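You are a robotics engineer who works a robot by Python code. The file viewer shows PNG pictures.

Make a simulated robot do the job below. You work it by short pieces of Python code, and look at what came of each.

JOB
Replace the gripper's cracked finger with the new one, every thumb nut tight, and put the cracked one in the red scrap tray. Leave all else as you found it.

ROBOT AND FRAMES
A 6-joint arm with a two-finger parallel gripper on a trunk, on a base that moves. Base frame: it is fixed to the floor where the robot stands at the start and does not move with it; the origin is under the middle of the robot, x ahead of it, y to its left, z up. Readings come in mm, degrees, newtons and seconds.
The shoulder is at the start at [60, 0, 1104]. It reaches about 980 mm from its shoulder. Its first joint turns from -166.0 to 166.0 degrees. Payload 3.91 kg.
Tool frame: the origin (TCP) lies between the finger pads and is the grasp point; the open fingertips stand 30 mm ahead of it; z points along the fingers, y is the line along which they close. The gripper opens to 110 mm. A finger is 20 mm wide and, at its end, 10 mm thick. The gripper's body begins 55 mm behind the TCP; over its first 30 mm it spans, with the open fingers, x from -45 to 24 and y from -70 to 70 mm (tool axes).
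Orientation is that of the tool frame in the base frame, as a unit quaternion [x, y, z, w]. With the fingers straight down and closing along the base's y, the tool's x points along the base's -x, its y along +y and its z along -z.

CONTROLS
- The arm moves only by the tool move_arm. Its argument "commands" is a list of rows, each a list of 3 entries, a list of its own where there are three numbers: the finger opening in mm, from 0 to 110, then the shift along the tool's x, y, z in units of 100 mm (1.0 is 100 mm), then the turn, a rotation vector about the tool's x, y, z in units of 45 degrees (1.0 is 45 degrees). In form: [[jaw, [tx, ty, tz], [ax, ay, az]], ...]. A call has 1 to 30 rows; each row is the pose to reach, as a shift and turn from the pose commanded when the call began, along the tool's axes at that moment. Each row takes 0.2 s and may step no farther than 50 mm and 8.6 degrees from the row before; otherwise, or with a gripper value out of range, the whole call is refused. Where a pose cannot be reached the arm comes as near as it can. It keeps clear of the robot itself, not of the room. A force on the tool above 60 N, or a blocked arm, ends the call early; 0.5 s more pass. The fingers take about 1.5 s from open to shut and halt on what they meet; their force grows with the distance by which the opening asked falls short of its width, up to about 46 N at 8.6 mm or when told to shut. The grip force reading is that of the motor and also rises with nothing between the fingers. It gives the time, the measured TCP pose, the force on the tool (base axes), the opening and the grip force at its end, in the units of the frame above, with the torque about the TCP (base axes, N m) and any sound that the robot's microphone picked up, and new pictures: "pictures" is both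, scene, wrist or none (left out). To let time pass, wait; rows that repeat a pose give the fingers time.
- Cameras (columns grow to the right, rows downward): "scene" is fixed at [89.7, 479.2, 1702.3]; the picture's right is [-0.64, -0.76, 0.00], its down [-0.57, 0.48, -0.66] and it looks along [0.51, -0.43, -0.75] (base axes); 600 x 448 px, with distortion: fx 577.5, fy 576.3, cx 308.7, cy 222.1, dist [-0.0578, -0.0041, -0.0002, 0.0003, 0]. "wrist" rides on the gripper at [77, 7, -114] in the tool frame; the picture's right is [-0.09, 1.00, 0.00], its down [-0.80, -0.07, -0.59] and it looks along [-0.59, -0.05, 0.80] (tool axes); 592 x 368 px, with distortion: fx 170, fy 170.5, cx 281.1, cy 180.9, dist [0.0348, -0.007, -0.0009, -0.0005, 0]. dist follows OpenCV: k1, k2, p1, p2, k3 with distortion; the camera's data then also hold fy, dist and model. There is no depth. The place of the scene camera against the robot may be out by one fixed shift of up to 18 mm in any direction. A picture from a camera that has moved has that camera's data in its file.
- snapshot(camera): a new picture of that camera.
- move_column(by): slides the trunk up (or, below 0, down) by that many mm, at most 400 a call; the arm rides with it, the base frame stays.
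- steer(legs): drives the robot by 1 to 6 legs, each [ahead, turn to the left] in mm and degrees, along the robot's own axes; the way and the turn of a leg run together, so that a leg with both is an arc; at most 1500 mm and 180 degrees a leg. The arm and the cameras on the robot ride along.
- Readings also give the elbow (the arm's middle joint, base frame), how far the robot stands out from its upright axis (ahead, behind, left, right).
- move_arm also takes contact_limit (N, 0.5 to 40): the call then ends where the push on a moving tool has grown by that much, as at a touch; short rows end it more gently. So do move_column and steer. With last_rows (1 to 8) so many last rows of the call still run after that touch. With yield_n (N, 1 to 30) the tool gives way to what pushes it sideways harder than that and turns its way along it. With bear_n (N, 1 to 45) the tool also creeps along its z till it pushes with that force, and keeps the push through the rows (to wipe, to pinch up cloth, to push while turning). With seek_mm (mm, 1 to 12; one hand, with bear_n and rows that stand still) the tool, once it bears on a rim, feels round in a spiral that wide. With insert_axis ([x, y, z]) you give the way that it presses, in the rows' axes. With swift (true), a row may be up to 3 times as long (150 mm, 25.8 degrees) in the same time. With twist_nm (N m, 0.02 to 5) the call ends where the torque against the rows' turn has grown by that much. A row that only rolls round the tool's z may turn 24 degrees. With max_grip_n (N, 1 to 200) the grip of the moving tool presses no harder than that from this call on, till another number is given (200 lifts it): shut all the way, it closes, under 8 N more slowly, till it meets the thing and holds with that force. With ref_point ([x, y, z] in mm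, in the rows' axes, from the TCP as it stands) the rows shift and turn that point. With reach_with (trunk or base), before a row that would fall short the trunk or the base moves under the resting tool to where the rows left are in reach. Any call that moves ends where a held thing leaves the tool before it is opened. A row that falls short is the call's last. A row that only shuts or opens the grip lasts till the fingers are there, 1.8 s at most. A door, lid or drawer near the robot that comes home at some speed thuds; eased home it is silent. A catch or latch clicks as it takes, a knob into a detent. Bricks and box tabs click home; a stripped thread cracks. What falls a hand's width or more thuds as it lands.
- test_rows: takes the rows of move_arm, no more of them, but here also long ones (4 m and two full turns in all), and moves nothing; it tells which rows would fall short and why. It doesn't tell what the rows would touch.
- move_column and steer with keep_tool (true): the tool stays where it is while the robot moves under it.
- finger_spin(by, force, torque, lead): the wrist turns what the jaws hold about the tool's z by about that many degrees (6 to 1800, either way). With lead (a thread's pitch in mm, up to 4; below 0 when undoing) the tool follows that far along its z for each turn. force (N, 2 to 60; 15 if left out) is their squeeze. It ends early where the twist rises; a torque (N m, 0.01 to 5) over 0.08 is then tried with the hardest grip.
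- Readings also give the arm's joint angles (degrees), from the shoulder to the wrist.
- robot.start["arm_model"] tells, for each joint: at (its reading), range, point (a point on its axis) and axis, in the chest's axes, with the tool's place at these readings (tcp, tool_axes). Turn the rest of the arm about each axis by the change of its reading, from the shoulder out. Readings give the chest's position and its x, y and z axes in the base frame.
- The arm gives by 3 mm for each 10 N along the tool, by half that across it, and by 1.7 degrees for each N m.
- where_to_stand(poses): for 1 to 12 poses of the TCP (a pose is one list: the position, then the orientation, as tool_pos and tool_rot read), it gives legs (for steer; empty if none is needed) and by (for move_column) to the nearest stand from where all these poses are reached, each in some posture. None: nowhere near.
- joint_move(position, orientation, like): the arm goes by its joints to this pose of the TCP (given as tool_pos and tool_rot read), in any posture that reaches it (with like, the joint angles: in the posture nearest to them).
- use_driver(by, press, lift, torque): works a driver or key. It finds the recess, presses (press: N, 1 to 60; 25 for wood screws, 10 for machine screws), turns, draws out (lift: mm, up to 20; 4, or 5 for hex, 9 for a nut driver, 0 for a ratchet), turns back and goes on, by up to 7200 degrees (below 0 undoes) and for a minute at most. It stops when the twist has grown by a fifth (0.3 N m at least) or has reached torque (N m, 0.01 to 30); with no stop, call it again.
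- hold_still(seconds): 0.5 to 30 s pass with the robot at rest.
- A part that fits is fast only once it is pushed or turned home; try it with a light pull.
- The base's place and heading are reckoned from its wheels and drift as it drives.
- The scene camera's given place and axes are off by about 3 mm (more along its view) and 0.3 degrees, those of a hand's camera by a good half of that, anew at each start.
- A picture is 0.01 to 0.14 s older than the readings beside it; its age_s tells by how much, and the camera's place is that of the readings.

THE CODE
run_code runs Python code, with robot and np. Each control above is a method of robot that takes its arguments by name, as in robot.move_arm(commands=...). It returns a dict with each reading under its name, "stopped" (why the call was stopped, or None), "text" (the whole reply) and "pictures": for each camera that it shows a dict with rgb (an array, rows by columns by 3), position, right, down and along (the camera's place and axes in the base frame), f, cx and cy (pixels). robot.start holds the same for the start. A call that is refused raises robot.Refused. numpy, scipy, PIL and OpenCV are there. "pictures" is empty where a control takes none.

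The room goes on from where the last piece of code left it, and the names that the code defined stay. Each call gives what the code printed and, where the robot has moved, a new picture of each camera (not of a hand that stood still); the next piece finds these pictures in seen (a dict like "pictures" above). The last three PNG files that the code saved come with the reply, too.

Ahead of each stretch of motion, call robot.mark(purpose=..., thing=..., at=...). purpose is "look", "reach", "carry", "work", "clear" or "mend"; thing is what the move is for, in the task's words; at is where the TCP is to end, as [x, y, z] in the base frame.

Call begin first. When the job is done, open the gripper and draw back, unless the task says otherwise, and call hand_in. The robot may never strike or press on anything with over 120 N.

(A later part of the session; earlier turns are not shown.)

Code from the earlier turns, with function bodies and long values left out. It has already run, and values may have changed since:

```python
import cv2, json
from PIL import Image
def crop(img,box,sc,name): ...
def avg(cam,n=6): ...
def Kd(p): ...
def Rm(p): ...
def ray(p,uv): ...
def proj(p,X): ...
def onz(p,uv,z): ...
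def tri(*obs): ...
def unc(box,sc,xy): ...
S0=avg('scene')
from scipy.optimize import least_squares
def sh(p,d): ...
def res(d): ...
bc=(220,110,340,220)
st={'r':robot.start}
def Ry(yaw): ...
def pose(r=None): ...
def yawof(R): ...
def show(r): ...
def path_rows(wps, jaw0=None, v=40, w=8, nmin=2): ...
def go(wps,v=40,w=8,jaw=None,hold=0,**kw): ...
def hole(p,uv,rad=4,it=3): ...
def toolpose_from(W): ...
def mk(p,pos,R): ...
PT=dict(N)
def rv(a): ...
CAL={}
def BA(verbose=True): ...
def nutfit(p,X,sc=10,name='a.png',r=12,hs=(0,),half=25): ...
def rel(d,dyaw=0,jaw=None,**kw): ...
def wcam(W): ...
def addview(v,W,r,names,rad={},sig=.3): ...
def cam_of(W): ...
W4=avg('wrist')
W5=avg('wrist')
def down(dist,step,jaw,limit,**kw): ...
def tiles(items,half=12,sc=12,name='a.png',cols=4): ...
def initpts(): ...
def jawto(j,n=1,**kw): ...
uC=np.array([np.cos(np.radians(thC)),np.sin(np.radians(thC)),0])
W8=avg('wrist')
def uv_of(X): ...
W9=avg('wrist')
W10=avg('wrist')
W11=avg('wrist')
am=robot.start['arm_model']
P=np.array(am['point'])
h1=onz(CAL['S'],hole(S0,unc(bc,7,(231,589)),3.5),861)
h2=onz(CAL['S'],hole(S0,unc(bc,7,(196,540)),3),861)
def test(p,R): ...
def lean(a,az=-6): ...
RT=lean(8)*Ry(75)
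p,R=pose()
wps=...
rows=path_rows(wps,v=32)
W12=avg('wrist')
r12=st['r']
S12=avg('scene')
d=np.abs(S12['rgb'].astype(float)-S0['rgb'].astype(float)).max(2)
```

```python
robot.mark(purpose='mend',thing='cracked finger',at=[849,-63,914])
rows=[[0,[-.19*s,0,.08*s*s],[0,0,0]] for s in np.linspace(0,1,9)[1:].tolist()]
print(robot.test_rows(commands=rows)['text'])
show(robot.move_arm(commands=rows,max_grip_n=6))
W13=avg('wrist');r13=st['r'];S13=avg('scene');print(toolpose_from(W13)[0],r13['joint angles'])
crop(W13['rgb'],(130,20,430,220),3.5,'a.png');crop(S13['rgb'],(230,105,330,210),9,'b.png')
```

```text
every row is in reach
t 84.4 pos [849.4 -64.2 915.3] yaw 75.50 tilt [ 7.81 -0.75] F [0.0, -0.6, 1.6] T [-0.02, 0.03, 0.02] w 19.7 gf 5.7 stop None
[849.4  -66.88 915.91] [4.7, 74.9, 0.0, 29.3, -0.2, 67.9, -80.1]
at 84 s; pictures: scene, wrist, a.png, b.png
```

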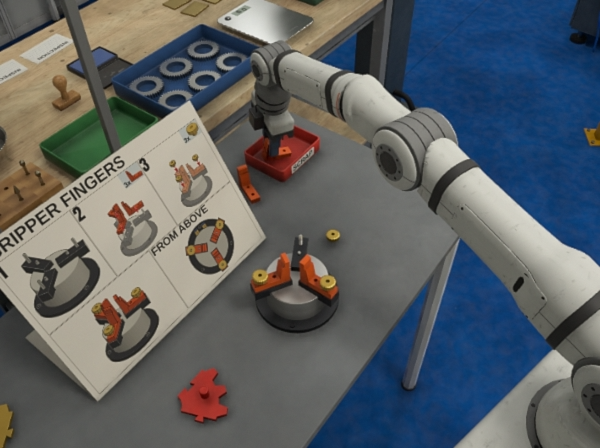

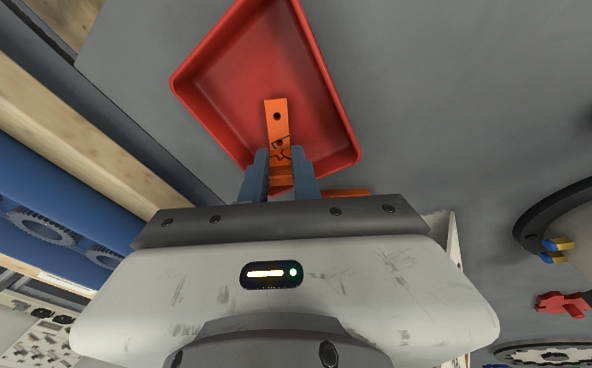

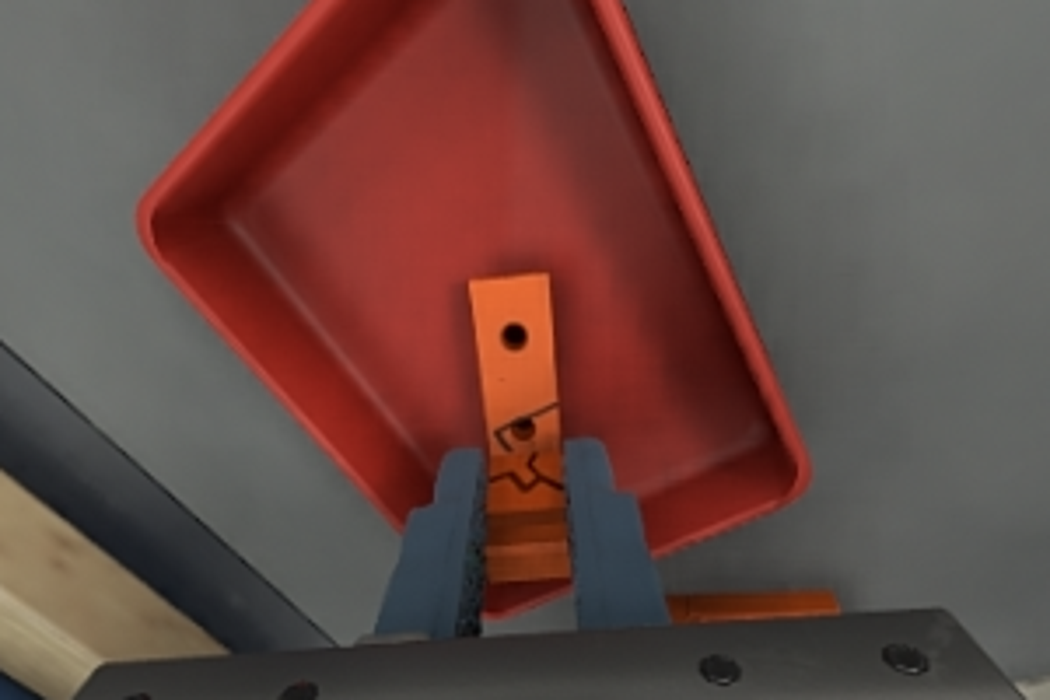

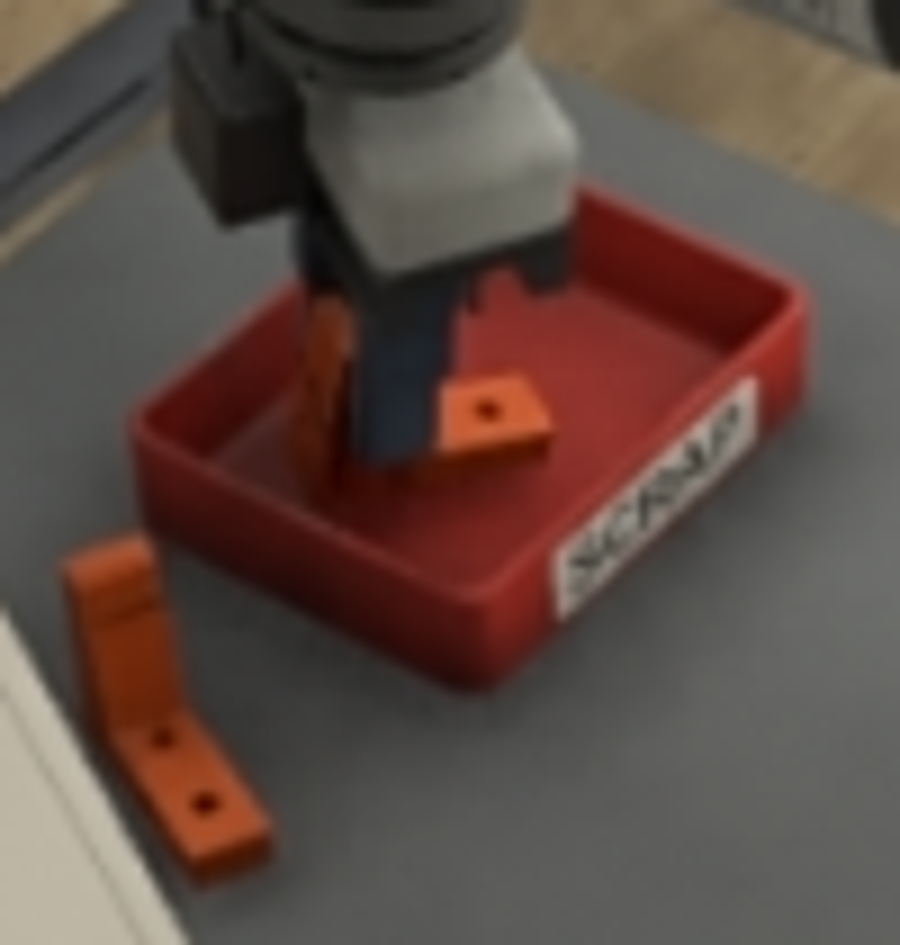

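```python
robot.mark(purpose='clear',thing='cracked finger',at=[844,-64,950])
jawto(38)
robot.mark(purpose='reach',thing='new finger',at=[823,23,885])
p,R=pose()
wps=[(p+R.apply([0,0,-36]),R,38),([828,-25,956],lean(3)*Ry(15),38),([813,25,948],Ry(-12.5),38)]
rows=path_rows(wps,v=20);print(len(rows),robot.test_rows(commands=rows)['text'])
go(wps,jaw=38,v=20)
W14=avg('wrist');r14=st['r'];S14=avg('scene');print(toolpose_from(W14)[0],r14['joint angles'])
crop(W14['rgb'],(205,80,355,210),6,'a.png');crop(S14['rgb'],(170,50,330,215),6,'b.png')
```

```text
t 85.2 pos [849.4 -65.  914.4] yaw 75.50 tilt [ 7.81 -0.75] F [0.1, 0.3, -0.1] T [0.01, 0.01, -0.01] w 38.1 gf 0.0 stop None
15 every row is in reach
t 88.8 pos [813.4  27.5 949. ] yaw -12.74 tilt [ 0.1  -0.13] F [-0.4, 0.6, 0.6] T [0.02, -0.02, -0.03] w 38.1 gf 0.0 stop None
[811.15  25.14 949.54] [-2.0, 68.3, 0.0, 37.3, 0.0, 74.3, 14.8]
at 89 s; pictures: scene, wrist, a.png, b.png
```

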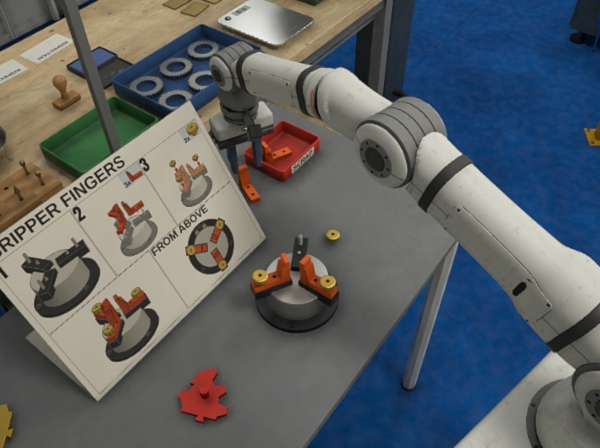

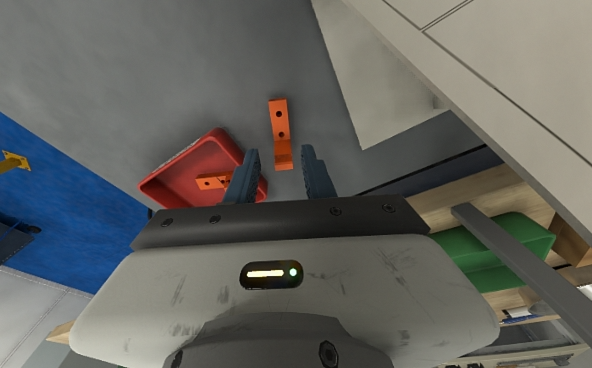

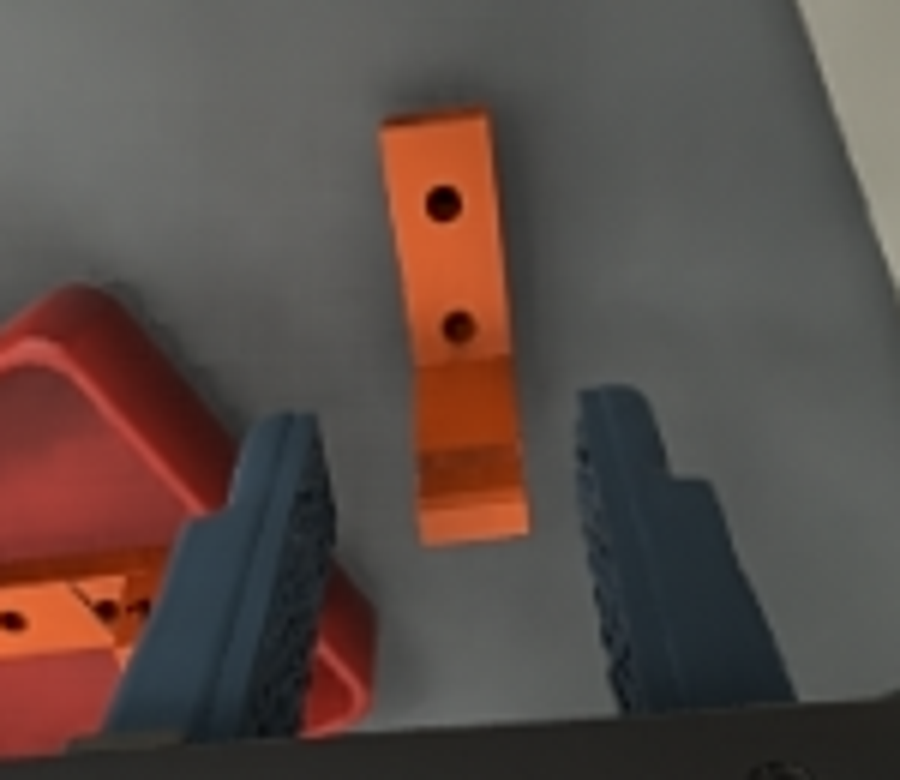

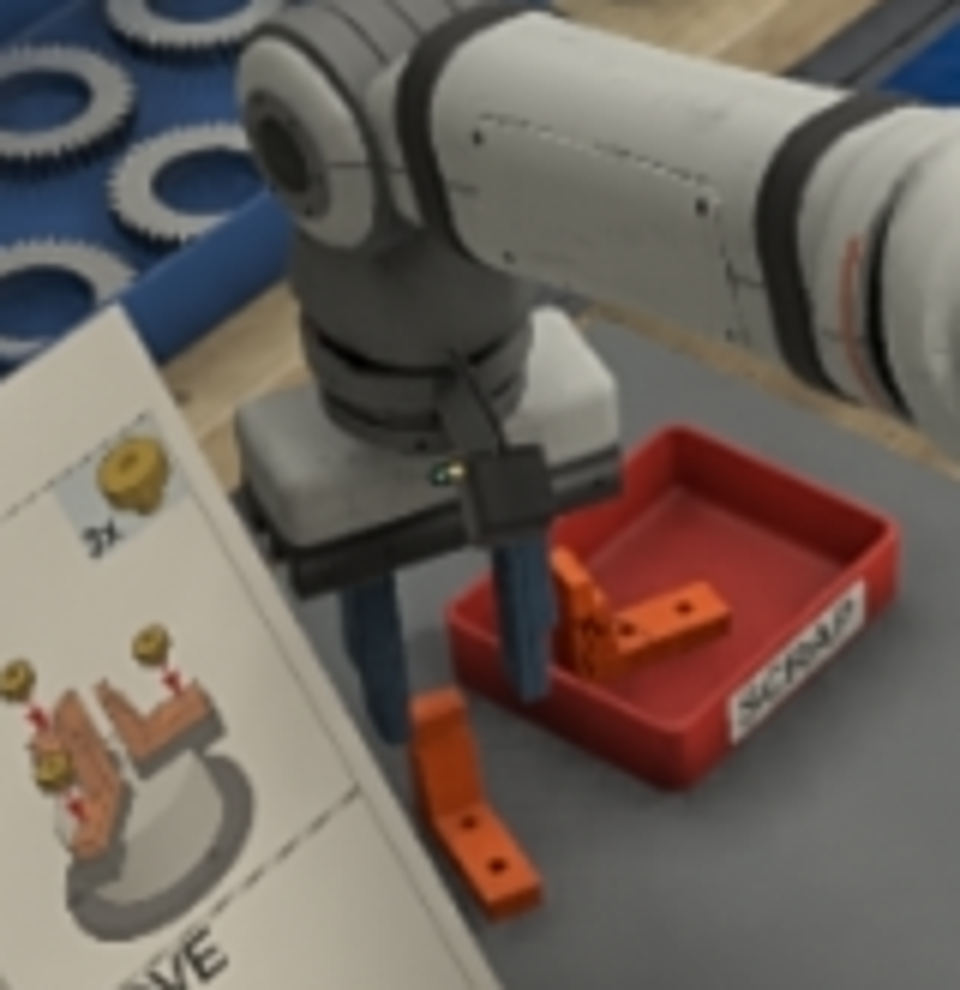

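```python
c14=cam_of(W14);b14=(205,80);tp,tR=toolpose_from(W14)
hA=hole(W14,unc(b14,6,(443,203)),5.5);hB=hole(W14,unc(b14,6,(458,326)),4.8)
print(tri((c14,hA),(CAL['S'],hole(S0,unc(bc,7,(231,589)),3.5))),tri((c14,hB),(CAL['S'],hole(S0,unc(bc,7,(196,540)),3))))
zf=860.5
Q={n:onz(c14,uv,z) for n,uv,z in[('A',hA,zf),('B',hB,zf),('eL',unc(b14,6,(378,130)),zf),('eR',unc(b14,6,(490,119)),zf),('tL',unc(b14,6,(422,546)),zf+40.5),('tR',unc(b14,6,(531,535)),zf+40.5),('bL',unc(b14,6,(416,366)),zf),('bR',unc(b14,6,(512,355)),zf)]}
for n in Q:print(n,Q[n])
def ang(d):return np.degrees(np.arctan2(d[1],d[0]))
print('AB',ang(Q['B']-Q['A']),np.linalg.norm(Q['B']-Q['A']),'end-tip',ang(Q['tL']+Q['tR']-Q['eL']-Q['eR']),'end-base',ang(Q['bL']+Q['bR']-Q['eL']-Q['eR']),'w',np.linalg.norm(Q['eL']-Q['eR']),np.linalg.norm(Q['tL']-Q['tR']))
print(tp,yawof(tR),np.degrees(tR.apply([0,0,1])[:2]))
```

```text
(array([790.05,  30.08, 860.3 ]), [0.06793390210635347, 0.0679339021065471]) (array([813.3 ,  25.56, 862.62]), [0.17204296557301293, 0.17204296557323653])
A [789.95  30.04 860.5 ]
B [813.98  25.18 860.5 ]
eL [774.35  22.77 860.5 ]
eR [778.84  42.63 860.5 ]
tL [836.75  10.66 901.  ]
tR [840.71  30.82 901.  ]
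bL [818.93  14.39 860.5 ]
bR [822.79  34.13 860.5 ]
AB -11.444793219818132 24.5165755859502 end-tip -10.895497434145028 end-base -10.795432794200261 w 20.36314354832051 20.538602986774226
[811.15  25.14 949.54] -12.678338942004386 [ 0.02 -0.1 ]
at 89 s; pictures: none, as the robot has not moved
```

```python
p,R=pose();Rn=Ry(-11.05)
wps=[(p+[11,-1.6,-22],Rn,38),(p+[11.5,-1.6,-63],Rn,38)]
rows=path_rows(wps,v=16);print(len(rows),robot.test_rows(commands=rows)['text'])
go(wps,jaw=38,v=16)
W15=avg('wrist');r15=st['r'];print(toolpose_from(W15)[0],r15['joint angles'])
crop(W15['rgb'],(205,70,355,210),6,'a.png')
print(hole(W15,(276,122),7),hole(W11,(276,122),7))
```

```text
7 every row is in reach
t 90.7 pos [822.9  24.9 885.6] yaw -11.02 tilt [-0.32  0.26] F [0.3, -0.2, 0.0] T [0.0, -0.03, 0.01] w 38.1 gf 0.1 stop None
[822.74  25.22 885.17] [-1.8, 77.2, 0.0, 28.9, 0.3, 74.2, 12.7]
[276.05 121.86] [275.61 121.85]
at 91 s; pictures: scene, wrist, a.png
```

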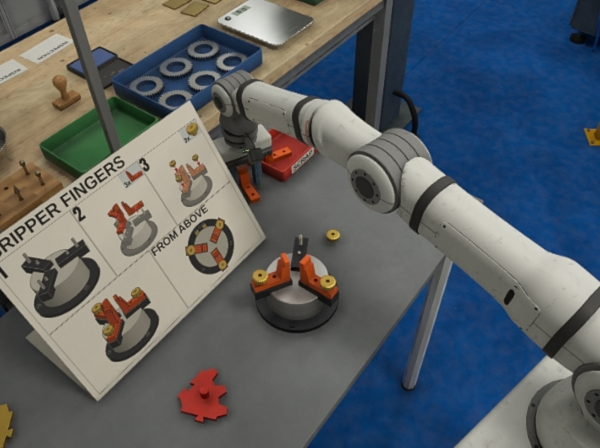

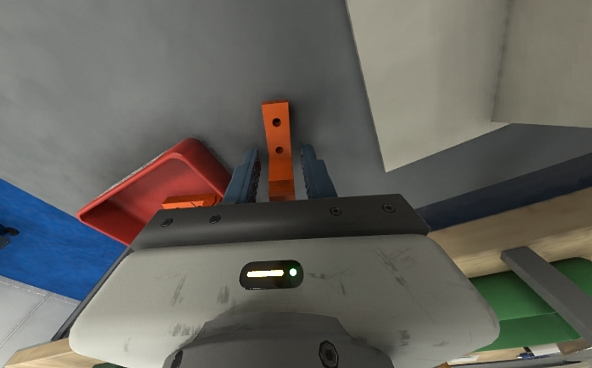

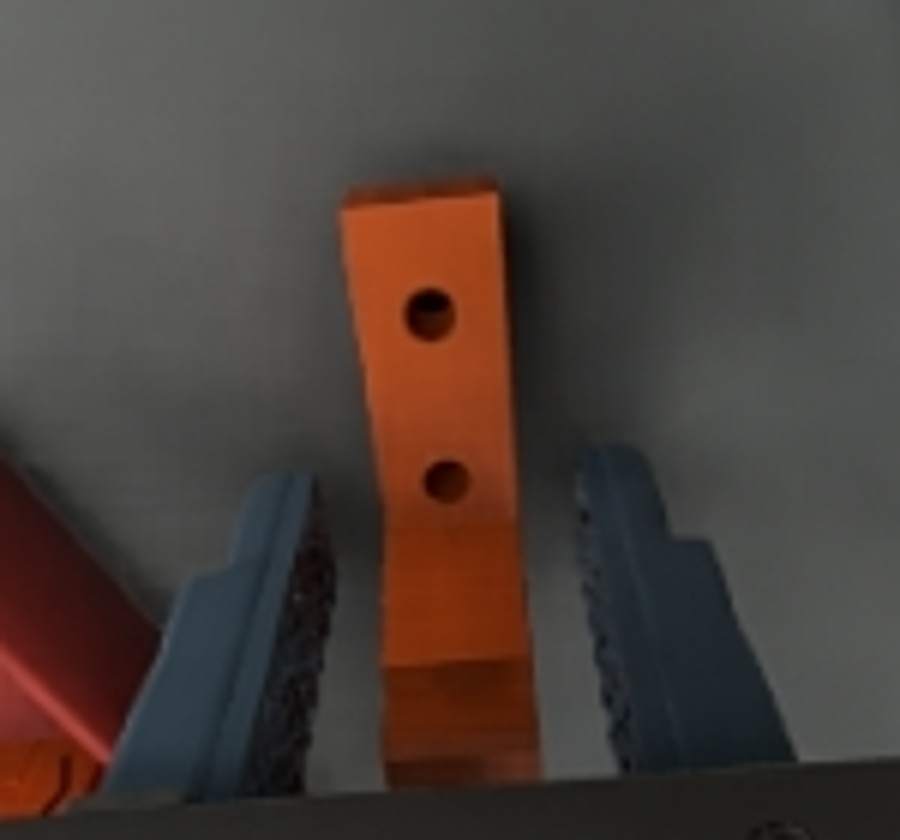

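```python
jawto(0,max_grip_n=200)
W16=avg('wrist');r16=st['r'];print(hole(W16,(276,122),7),hole(W16,(279,150),6))
assert 15<r16['gripper_width']<22 and r16['finger_force']>35
robot.mark(purpose='carry',thing='new finger',at=[562.5,96,957])
p,R=pose()
wps=[(p+[-3,-2,30],R,0),([790,5,965],Ry(8),0),([700,5,1015],Ry(65),0),([590,72,1028],Ry(128),0),([563,96.5,1022],Ry(133.4),0),([562.6,97,1002],Ry(133.4),0)]
rows=path_rows(wps,v=26);print(len(rows),robot.test_rows(commands=rows)['text'])
go(wps,jaw=0,v=26)
W17=avg('wrist');r17=st['r'];S17=avg('scene');print(toolpose_from(W17)[0],r17['joint angles'])
print(hole(W17,(276,122),7),hole(W17,(279,150),6))
crop(W17['rgb'],(205,70,355,210),6,'b.png');crop(S17['rgb'],(260,190,360,310),8,'c.png')
```

```text
t 91.4 pos [823.2  24.9 885.1] yaw -11.02 tilt [-0.32  0.26] F [0.3, -1.3, 0.6] T [-0.01, 0.04, 0.02] w 19.5 gf 46.2 stop None
[275.69 121.76] [278.57 150.21]
23 every row is in reach
t 96.4 pos [ 564.4   96.5 1000.8] yaw 133.33 tilt [0.05 0.11] F [0.1, 0.2, -0.9] T [0.02, -0.02, -0.01] w 19.5 gf 46.0 stop None
[ 565.83   96.29 1000.67] [-10.8, 28.5, 0.0, 106.0, 0.2, 45.5, -122.7]
[276.06 121.69] [278.75 149.72]
at 96 s; pictures: scene, wrist, b.png, c.png
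```

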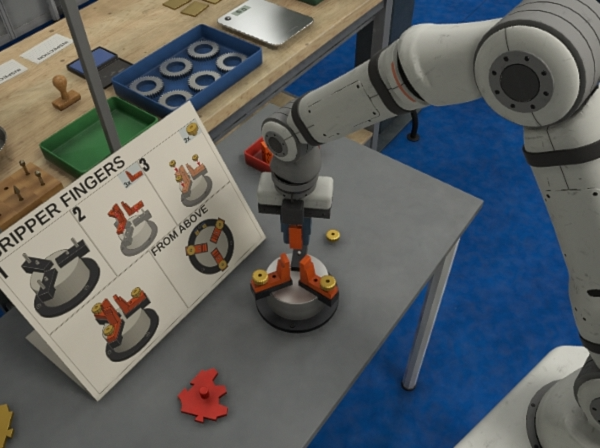

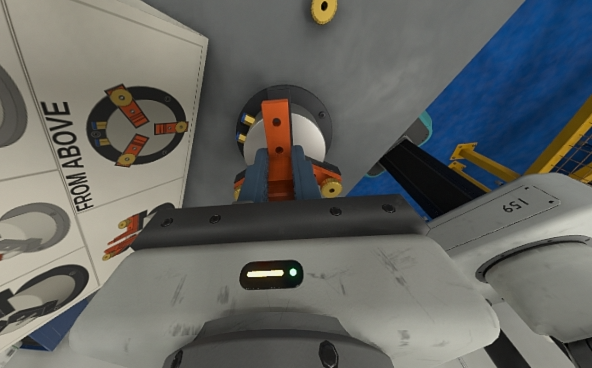

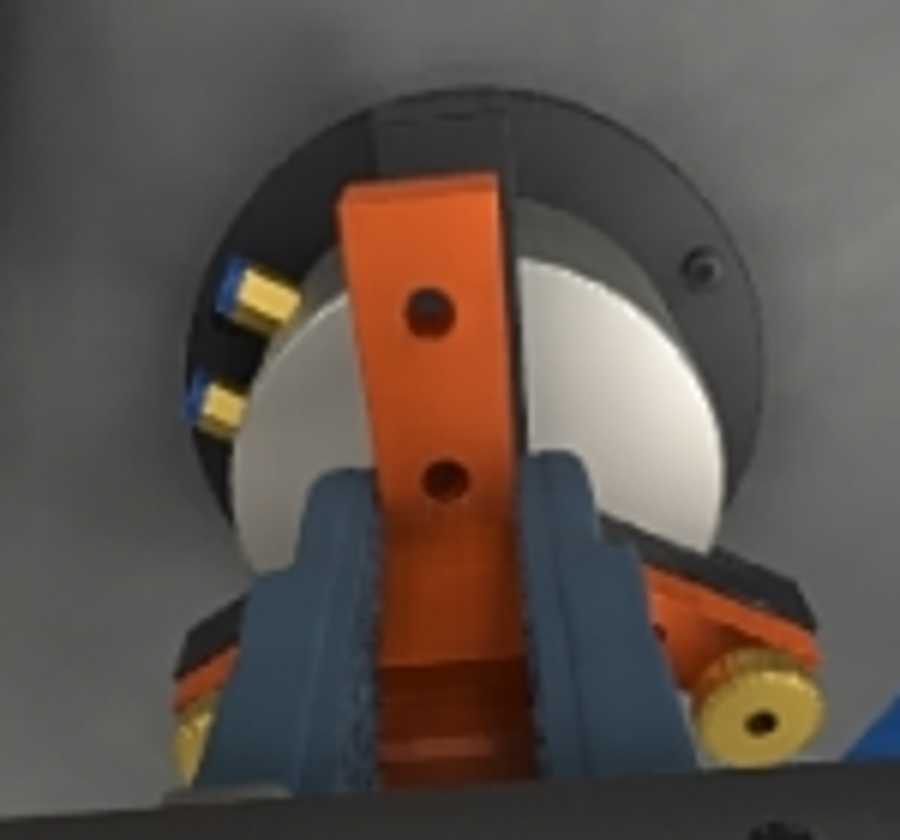

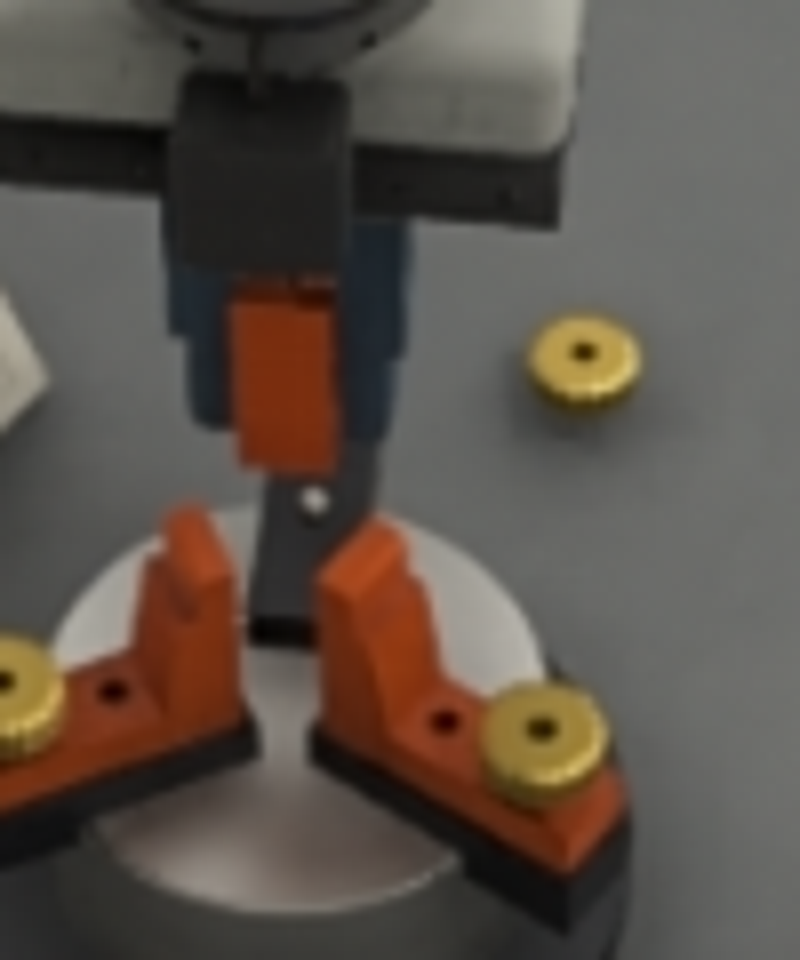

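```python
from scipy.ndimage import map_coordinates,gaussian_filter
from scipy.sparse import lil_matrix
def feats(W):
    g=cv2.cvtColor(W['rgb'],cv2.COLOR_RGB2GRAY);g=(255*(g/255.)**.7).astype(np.uint8);g=cv2.resize(g,None,fx=3,fy=3,interpolation=cv2.INTER_CUBIC)
    m=np.zeros((368,592),np.uint8);m[:,:365]=255
    cv2.fillPoly(m,[np.array([[130,205],[222,195],[240,140],[256,138],[255,94],[294,94],[297,138],[320,138],[340,192],[592,180],[592,368],[55,368],[60,325],[125,240]])],0)
    k,d=cv2.SIFT_create(contrastThreshold=.02).detectAndCompute(g,cv2.resize(m,None,fx=3,fy=3,interpolation=cv2.INTER_NEAREST))
    return (np.array([a.pt for a in k])-.25+.5)/3-.5,d
def localBA(Ws,ref):
    F=[feats(W) for W in Ws];cams=[cam_of(W) for W in Ws];tr={}
    for j in range(len(Ws)):
        if j==ref:continue
        for a,b in cv2.BFMatcher().knnMatch(F[ref][1],F[j][1],k=2):
            if a.distance<.75*b.distance: tr.setdefault(tuple(F[ref][0][a.queryIdx].round(2)),{})[j]=F[j][0][a.trainIdx]
    ob=[];X=[]
    for k,t in tr.items():
        t[ref]=np.array(k)
        if len(t)<4:continue
        x,e=tri(*[(cams[j],uv) for j,uv in t.items()])
        if max(e)>4 or not(780<x[2]<1130):continue
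        ob+=[(j,len(X),*uv) for j,uv in t.items()];X.append(x)
    ob=np.array(ob);X=np.array(X);J=ob[:,0].astype(int);I=ob[:,1].astype(int);n=len(Ws);T0=[toolpose_from(W) for W in Ws]
    def TT(x):return [(T0[j][0]+x[6*j:6*j+3],rv(x[6*j+3:6*j+6])*T0[j][1]) for j in range(n)]
    def res(x):
        P=x[6*n:].reshape(-1,3);r=np.zeros((len(ob),2))
        for j,(p,R) in enumerate(TT(x)): r[J==j]=proj(mk(Ws[j],p+R.apply(CAL['cT']),R*CAL['cR']),P[I[J==j]])-ob[J==j,2:]
        r=r/.15;s=np.sqrt((r**2).sum(1,keepdims=True))+1e-9;r=r*np.sqrt(4*np.log1p(s**2/4))/s
        return np.r_[r.ravel(),x[:6*n]/np.tile([.7]*3+[.12]*3,n),(P-X).ravel()/100]
    o=least_squares(res,np.r_[np.zeros(6*n),X.ravel()],x_scale='jac',max_nfev=25)
    print(len(X),'pts; per view',np.bincount(J),'median px',np.median(np.abs(o.fun[:2*len(ob)]))*.15)
    return TT(o.x)
Ws=[W8,W9,W10,W11,W17];T=localBA(Ws,3)
for n,(p,R) in zip((8,9,10,11,17),T): print(n,p,'yaw %.2f'%yawof(R),np.degrees(R.apply([0,0,1])[:2]),'hole',p+R.apply([34,0,35]))
```

```text
158 pts; per view [134 141 143 158 137] median px 0.06745648312062082
8 [ 564.09   93.31 1010.23] yaw 133.77 [-0.02 -0.39] hole [587.6   68.51 975.39]
9 [562.91  95.87 957.6 ] yaw 133.22 [0.32 0.01] hole [586.39  71.1  922.73]
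10 [562.73  95.45 957.54] yaw 133.20 [ 0.39 -0.  ] hole [586.24  70.66 922.71]
11 [563.28  96.27 988.64] yaw 133.24 [ 0.24 -0.  ] hole [586.72  71.5  953.74]
17 [ 565.89   95.5  1000.57] yaw 133.39 [-0.06  0.11] hole [589.21  70.85 965.5 ]
at 96 s; pictures: none, as the robot has not moved
```

```python
p,R=pose()
go([(p+[-2.9,-.4,-9],R,0),(p+[-2.9,-.4,-16],R,0)],jaw=0,v=6)
W18=avg('wrist');r18=st['r']
T=localBA([W8,W9,W10,W11,W17,W18],3)
for n,(p,R) in zip((8,9,10,11,17,18),T): print(n,p,'yaw %.2f'%yawof(R),np.degrees(R.apply([0,0,1])[:2]),'hole',p+R.apply([34,0,35]))
print(hole(W18,(276,122),7),hole(W18,(279,150),6))
crop(W18['rgb'],(205,70,355,210),6,'b.png')
```

```text
t 97.8 pos [562.1  96.9 985.9] yaw 133.23 tilt [0.05 0.11] F [0.0, -0.3, -0.8] T [0.0, -0.02, 0.01] w 19.5 gf 46.1 stop None
235 pts; per view [180 168 164 235 197 202] median px 0.0666674012469979
8 [ 564.06   93.28 1010.4 ] yaw 133.76 [-0.02 -0.41] hole [587.56  68.48 975.57]
9 [562.88  95.79 957.56] yaw 133.23 [0.3  0.02] hole [586.34  71.03 922.67]
10 [562.69  95.35 957.48] yaw 133.21 [0.38 0.01] hole [586.2   70.58 922.63]
11 [563.23  96.2  988.69] yaw 133.23 [0.23 0.  ] hole [586.66  71.43 953.78]
17 [ 565.84   95.46 1000.57] yaw 133.39 [-0.05  0.12] hole [589.17  70.83 965.5 ]
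18 [562.1   94.93 986.19] yaw 133.35 [0.03 0.09] hole [585.47  70.27 951.17]
[276.04 121.68] [278.75 149.71]
at 98 s; pictures: scene, wrist, b.png
```

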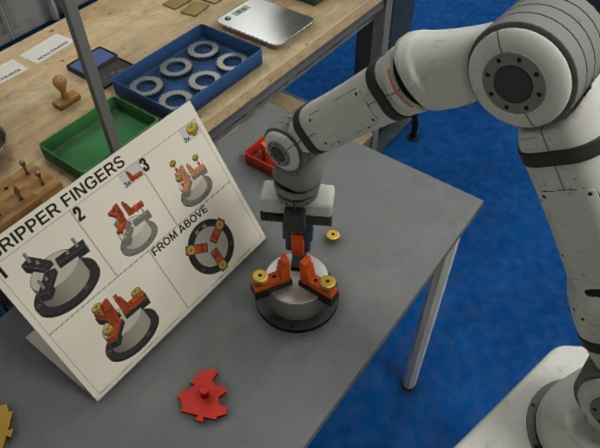

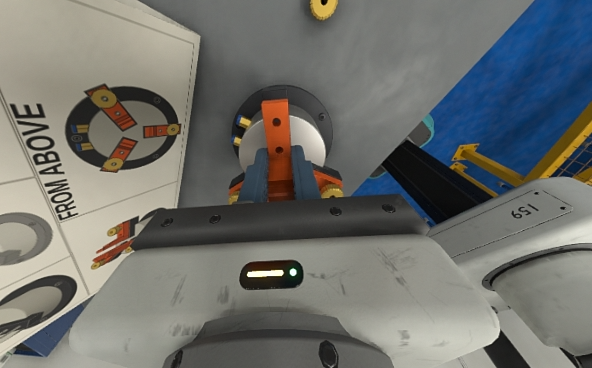

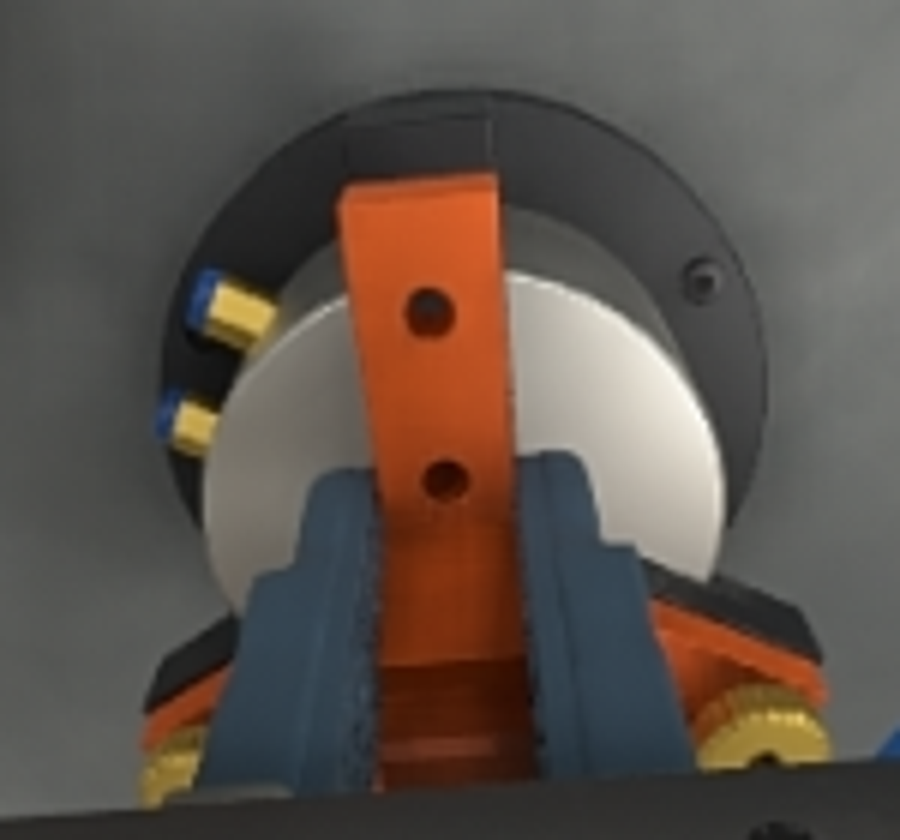

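```python
p,R=pose();rows=[]
for i in range(1,21):
    k=min(1,i/2);rows.append([0,[float(x) for x in R.inv().apply([.6*k,.1*k,-1.6*i])/100],[0,0,0]])
r=show(robot.move_arm(commands=rows,contact_limit=6));print(r['text'])
W19=avg('wrist');r19=st['r'];S19=avg('scene')
T=localBA([W8,W9,W10,W11,W18,W19],3)
for n,(p,R) in zip((8,9,10,11,18,19),T): print(n,p,'yaw %.2f'%yawof(R),np.degrees(R.apply([0,0,1])[:2]),'hole',p+R.apply([34,0,35]))
crop(W19['rgb'],(205,70,355,210),6,'b.png');crop(S19['rgb'],(260,190,360,310),8,'c.png')
```

```text
t 102.5 pos [562.7  96.2 956.7] yaw 133.33 tilt [ 0.32 -0.14] F [-0.2, 0.7, 0.8] T [-0.03, -0.01, -0.01] w 19.5 gf 46.4 stop stopped in row 20: the force on the tool changed by as much as was asked; the commanded pose now lies on the row's line, as far along as the tool got
time_s: 102.5
tool_pos: [562.7, 96.2, 956.7]
tool_rot: [0.918, -0.396, 0.003, 0.0]
contact_force: [-0.2, 0.7, 0.8]
torque: [-0.03, -0.01, -0.01]
gripper_width: 19.5
finger_force: 46.4
joint angles: [-10.9, 32.2, 0.0, 108.2, -0.3, 39.4, -122.1]
elbow: [301.2, 45.1, 1422.4]
joints allow a turn about the tool's z of: [290.0, -50.0]
trunk travel left (down, up): [-529.0, 81.0]
robot x, y, heading: [1.2, 1.4, -0.1]
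stands out: [634.0, 260.0, 263.0, 263.0]
chest position: [0.2, 0.5, 1103.9]
chest axes: [[1.0, 0.0, -0.0001], [0.0, 1.0, -0.0001], [0.0001, 0.0001, 1.0]]
stopped in row 20: the force on the tool changed by as much as was asked; the commanded pose now lies on the row's line, as far along as the tool got
215 pts; per view [151 176 176 215 175 181] median px 0.0677430672818856
8 [ 563.97   93.13 1010.  ] yaw 133.75 [ 0.03 -0.31] hole [587.5   68.38 975.15]
9 [562.85  95.85 957.61] yaw 133.20 [ 0.36 -0.06] hole [586.34  71.03 922.78]
10 [562.79  95.41 957.71] yaw 133.21 [ 0.34 -0.06] hole [586.28  70.59 922.88]
11 [563.31  96.16 988.51] yaw 133.24 [0.23 0.05] hole [586.74  71.42 953.59]
18 [562.24  94.87 986.08] yaw 133.37 [0.01 0.14] hole [585.6   70.24 951.02]
19 [562.55  95.38 957.33] yaw 133.31 [ 0.27 -0.27] hole [586.03  70.48 922.56]
at 102 s; pictures: scene, wrist, b.png, c.png
```

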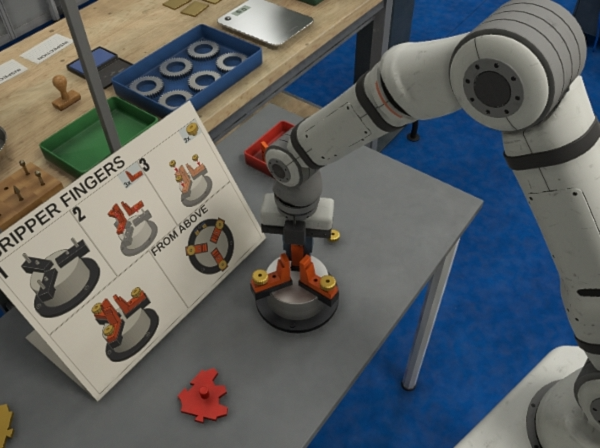

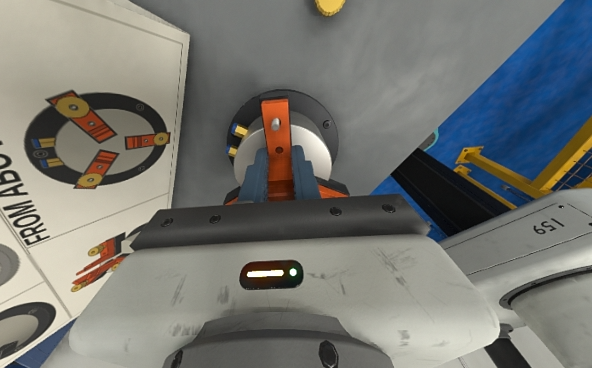

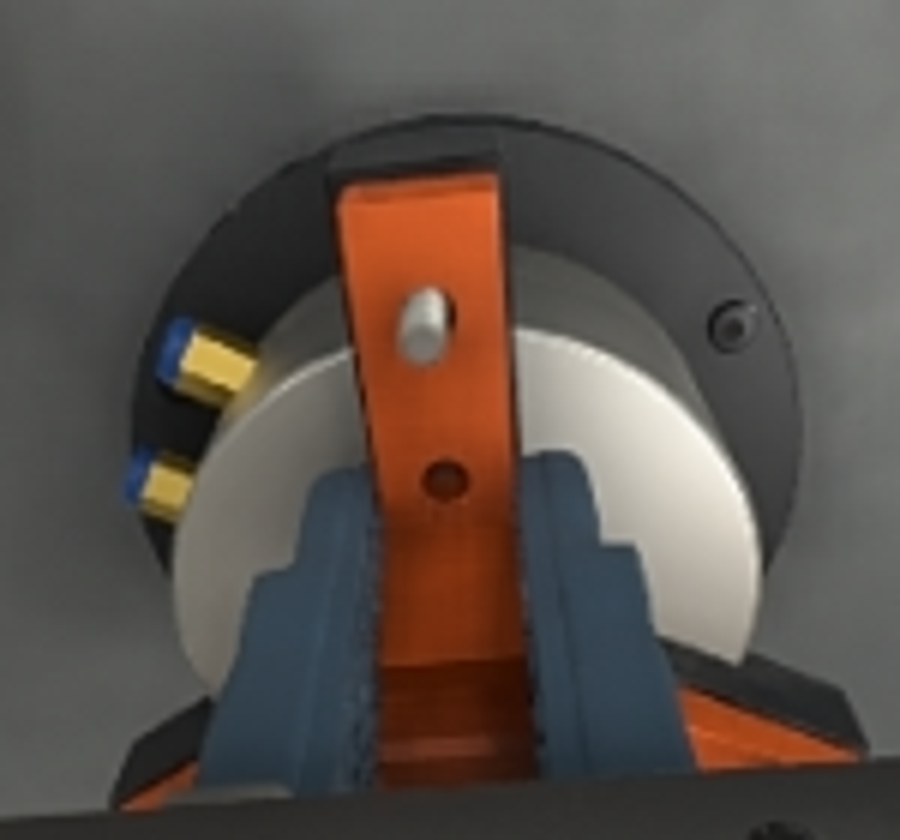

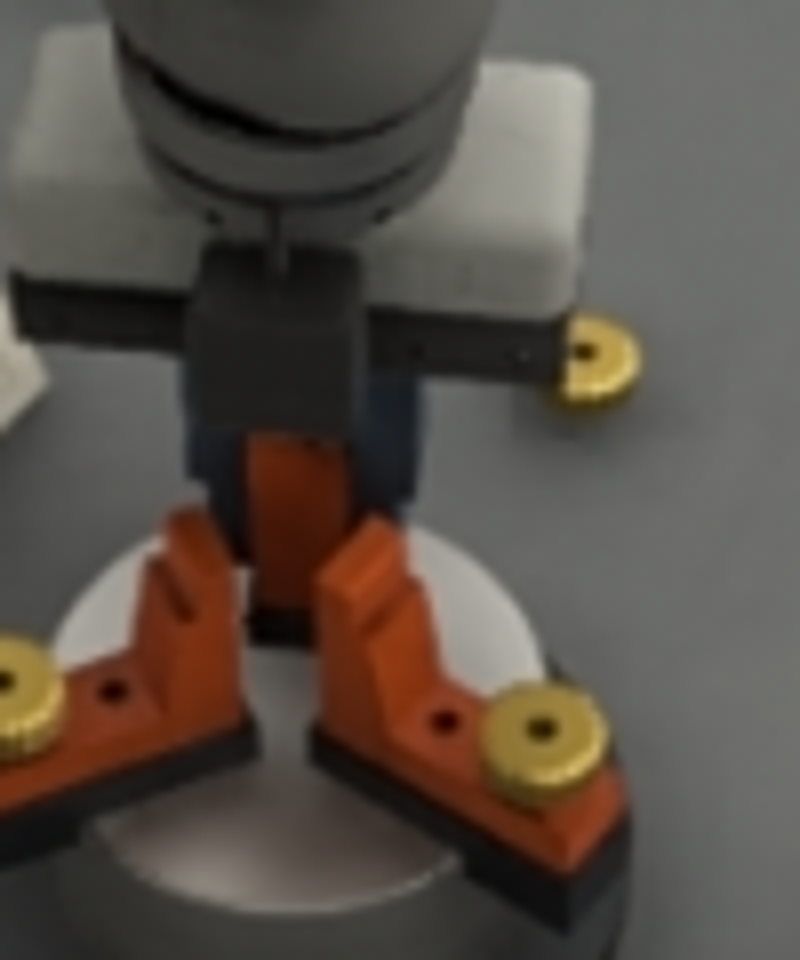

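```python
robot.mark(purpose='clear',thing='new finger',at=[576,82,990])
jawto(36)
robot.mark(purpose='reach',thing='thumb nut',at=[600,-20,888])
p,R=pose();Rn=Ry(133.5)
go([(p+18*uC+[0,0,32],R,36),(p+48*uC+[0,0,42],Rn,36),([600,5,968],Rn,36),([600.3,-19.5,930],Rn,36),([600.3,-19.5,908],Rn,36)],jaw=36,v=24)
W20=avg('wrist');r20=st['r'];S20=avg('scene');tp,tR=toolpose_from(W20);print(tp)
h=hole(W20,proj(cam_of(W20),PT['Nt'])[0],6);print(h,onz(cam_of(W20),h,866.3)-tp)
crop(W20['rgb'],(235,110,335,210),8,'a.png');crop(S20['rgb'],(230,210,360,345),7,'c.png')
```

```text
t 103.2 pos [562.8  96.2 956.4] yaw 133.33 tilt [ 0.32 -0.14] F [-0.1, 0.6, -0.8] T [-0.02, -0.02, -0.01] w 35.4 gf 0.0 stop None
t 105.8 pos [597.8 -21.2 908.3] yaw 133.33 tilt [-0.17  0.2 ] F [0.1, 0.6, 0.5] T [0.02, -0.02, 0.0] w 35.4 gf 0.1 stop None
[597.63 -21.51 907.96]
[277.21 150.19] [  2.03   1.96 -41.66]
at 106 s; pictures: scene, wrist, a.png, c.png
```

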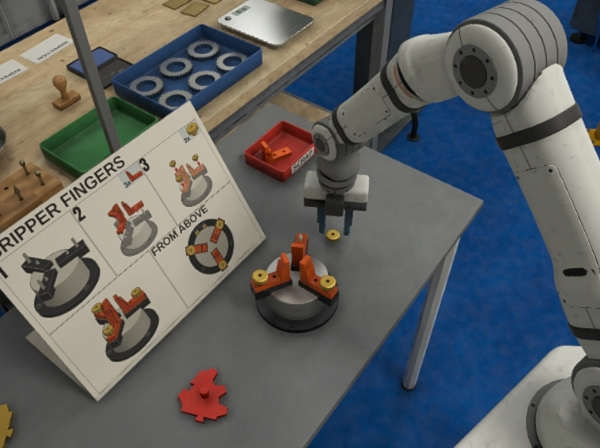

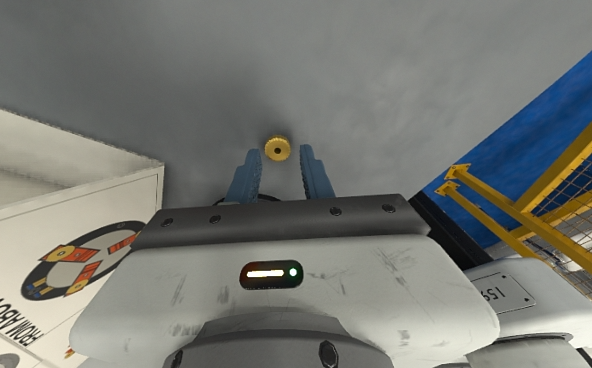

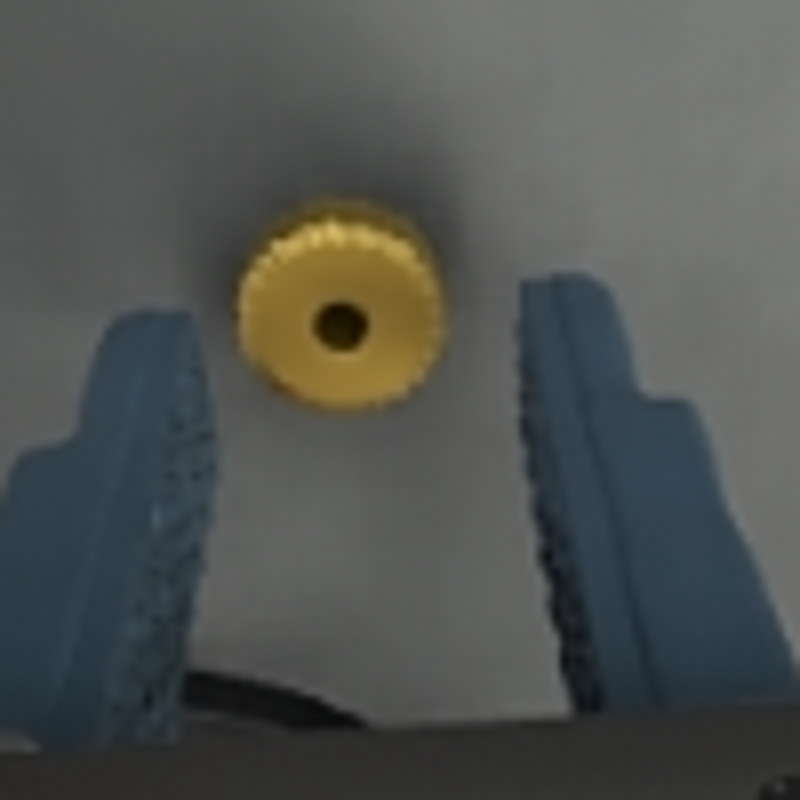

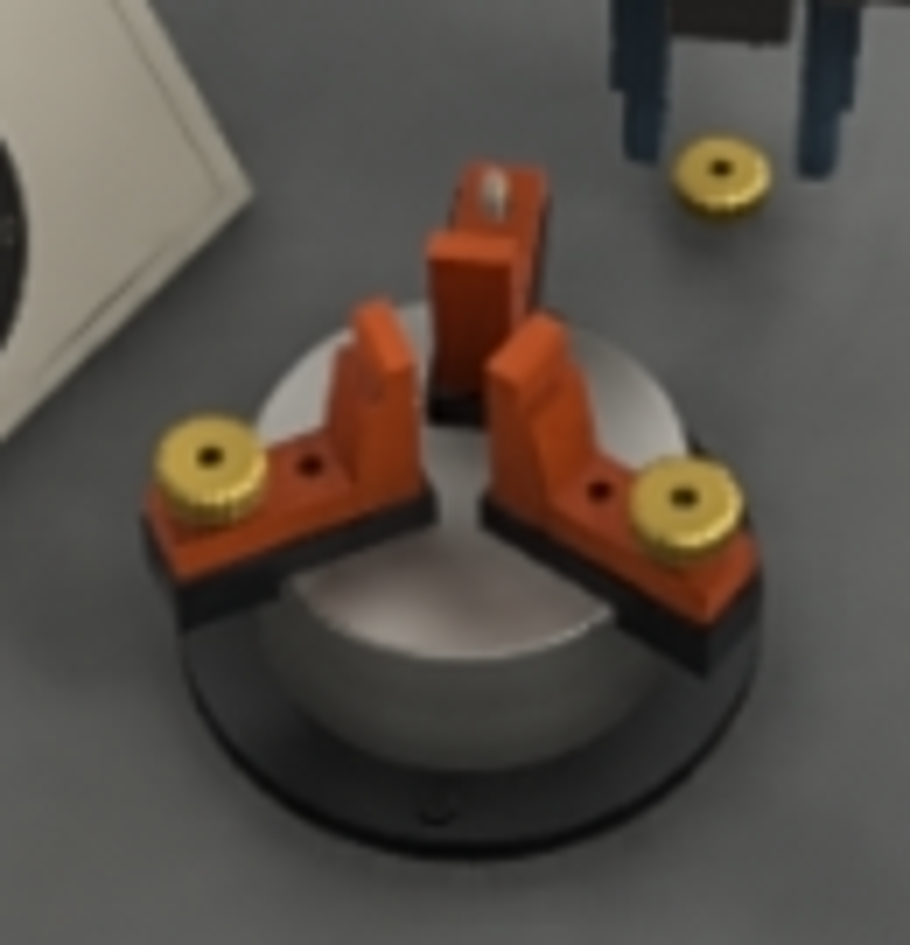

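```python
p,R=pose()
go([(p+[2.0,1.9,-8],R,36),(p+[2.0,1.9,-20],R,36)],jaw=36,v=8)
W21=avg('wrist');h=hole(W21,(280,160),6);print(h,toolpose_from(W21)[0])
assert np.linalg.norm(h-(280,159.9))<1.6
jawto(0,max_grip_n=25)
W22=avg('wrist');print(hole(W22,(280,160),6))
crop(W22['rgb'],(235,110,335,210),8,'a.png')
```

```text
t 107.2 pos [601.1 -17.6 887.6] yaw 133.33 tilt [-0.17  0.2 ] F [-0.1, -0.2, -0.5] T [0.01, 0.03, -0.03] w 35.4 gf 0.0 stop None
[281.52 160.21] [602.02 -20.12 888.72]
t 108.4 pos [601.5 -17.3 888. ] yaw 133.33 tilt [-0.17  0.2 ] F [-0.3, 0.2, 1.7] T [-0.01, -0.01, -0.02] w 24.4 gf 21.3 stop None
[279.84 160.04]
at 108 s; pictures: scene, wrist, a.png
```

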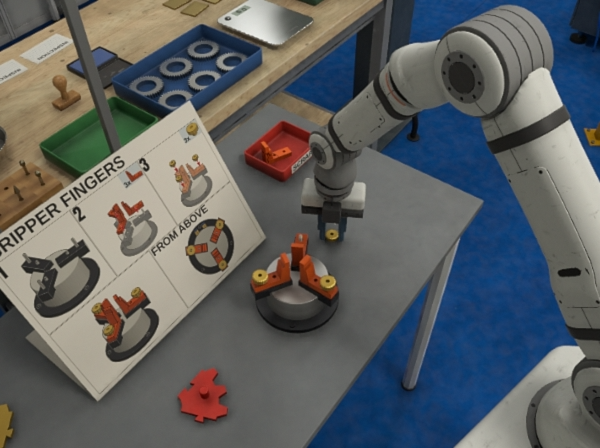

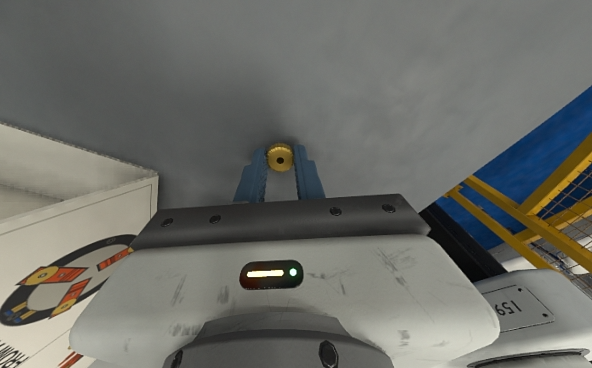

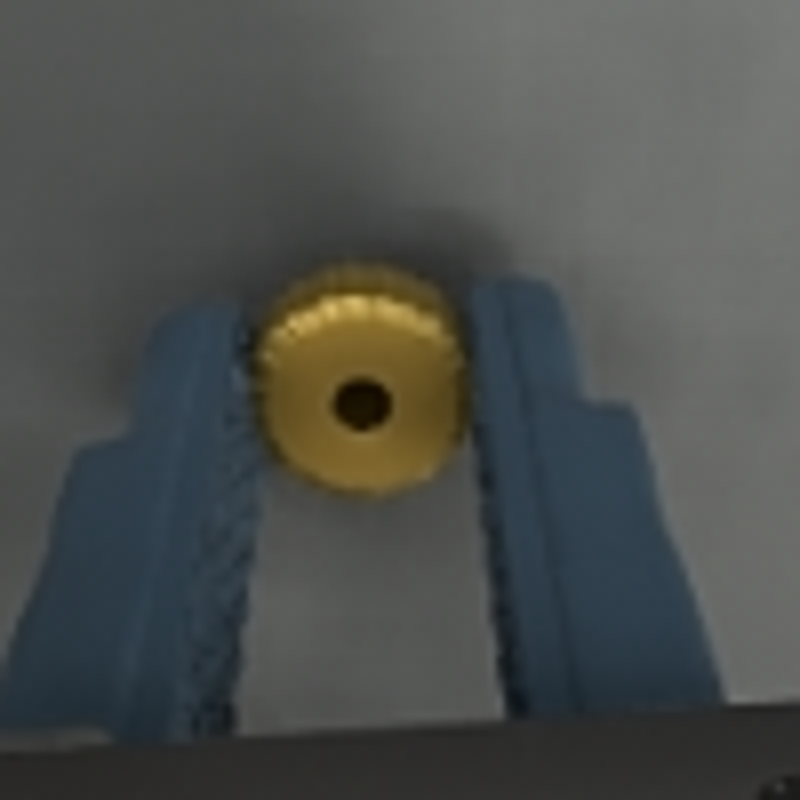

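```python
robot.mark(purpose='carry',thing='thumb nut',at=[586,71,976])
p,R=pose();Rn=Ry(152)
go([(p+[0,0,25],R,0),([599,0,975],Ry(141),0),([590,50,1010],Ry(150),0),([586.3,71.5,1006],Rn,0),([586.3,71.5,991],Rn,0)],jaw=0,v=22)
W23=avg('wrist');r23=st['r'];S23=avg('scene')
def rep(ids,Ws,ref):
    T=localBA(Ws,ref)
    for n,(p,R) in zip(ids,T): print(n,p,'yaw %.2f'%yawof(R),np.degrees(R.apply([0,0,1])[:2]),'nut top',p+R.apply([0,0,22]),'bottom',p+R.apply([0,0,38.5]),'hole',p+R.apply([34,0,35]))
    return T
T=rep((4,5,10,11,23),[W4,W5,W10,W11,W23],4)
print(hole(W23,(280,160),6))
crop(W23['rgb'],(235,110,335,210),8,'a.png');crop(S23['rgb'],(260,170,360,290),8,'b.png')
```

```text
t 111.1 pos [585.7  71.3 992.2] yaw 152.23 tilt [-0.22  0.05] F [-0.3, -0.1, 0.3] T [0.02, 0.01, 0.03] w 24.3 gf 21.9 stop None
71 pts; per view [61 67 56 58 71] median px 0.07532940185908653
4 [585.39  70.82 974.83] yaw 155.86 [-0.5   0.21] nut top [585.2   70.9  952.83] bottom [585.05  70.96 936.33] hole [616.11  57.04 939.51]
5 [586.01  70.32 980.88] yaw 156.73 [-0.81 -0.23] nut top [585.7   70.23 958.88] bottom [585.46  70.16 942.38] hole [616.74  56.75 945.49]
10 [562.2   94.79 957.6 ] yaw 133.19 [ 0.33 -0.06] nut top [562.33  94.76 935.6 ] bottom [562.42  94.74 919.1 ] hole [585.67  69.96 922.76]
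11 [562.91  96.09 988.77] yaw 133.21 [ 0.16 -0.12] nut top [562.97  96.05 966.77] bottom [563.01  96.01 950.27] hole [586.28  71.24 953.88]
23 [585.72  69.18 991.55] yaw 152.34 [-0.12  0.07] nut top [585.68  69.2  969.55] bottom [585.64  69.22 953.05] hole [615.76  53.44 956.47]
[280.03 159.81]
at 111 s; pictures: scene, wrist, a.png, b.png
```

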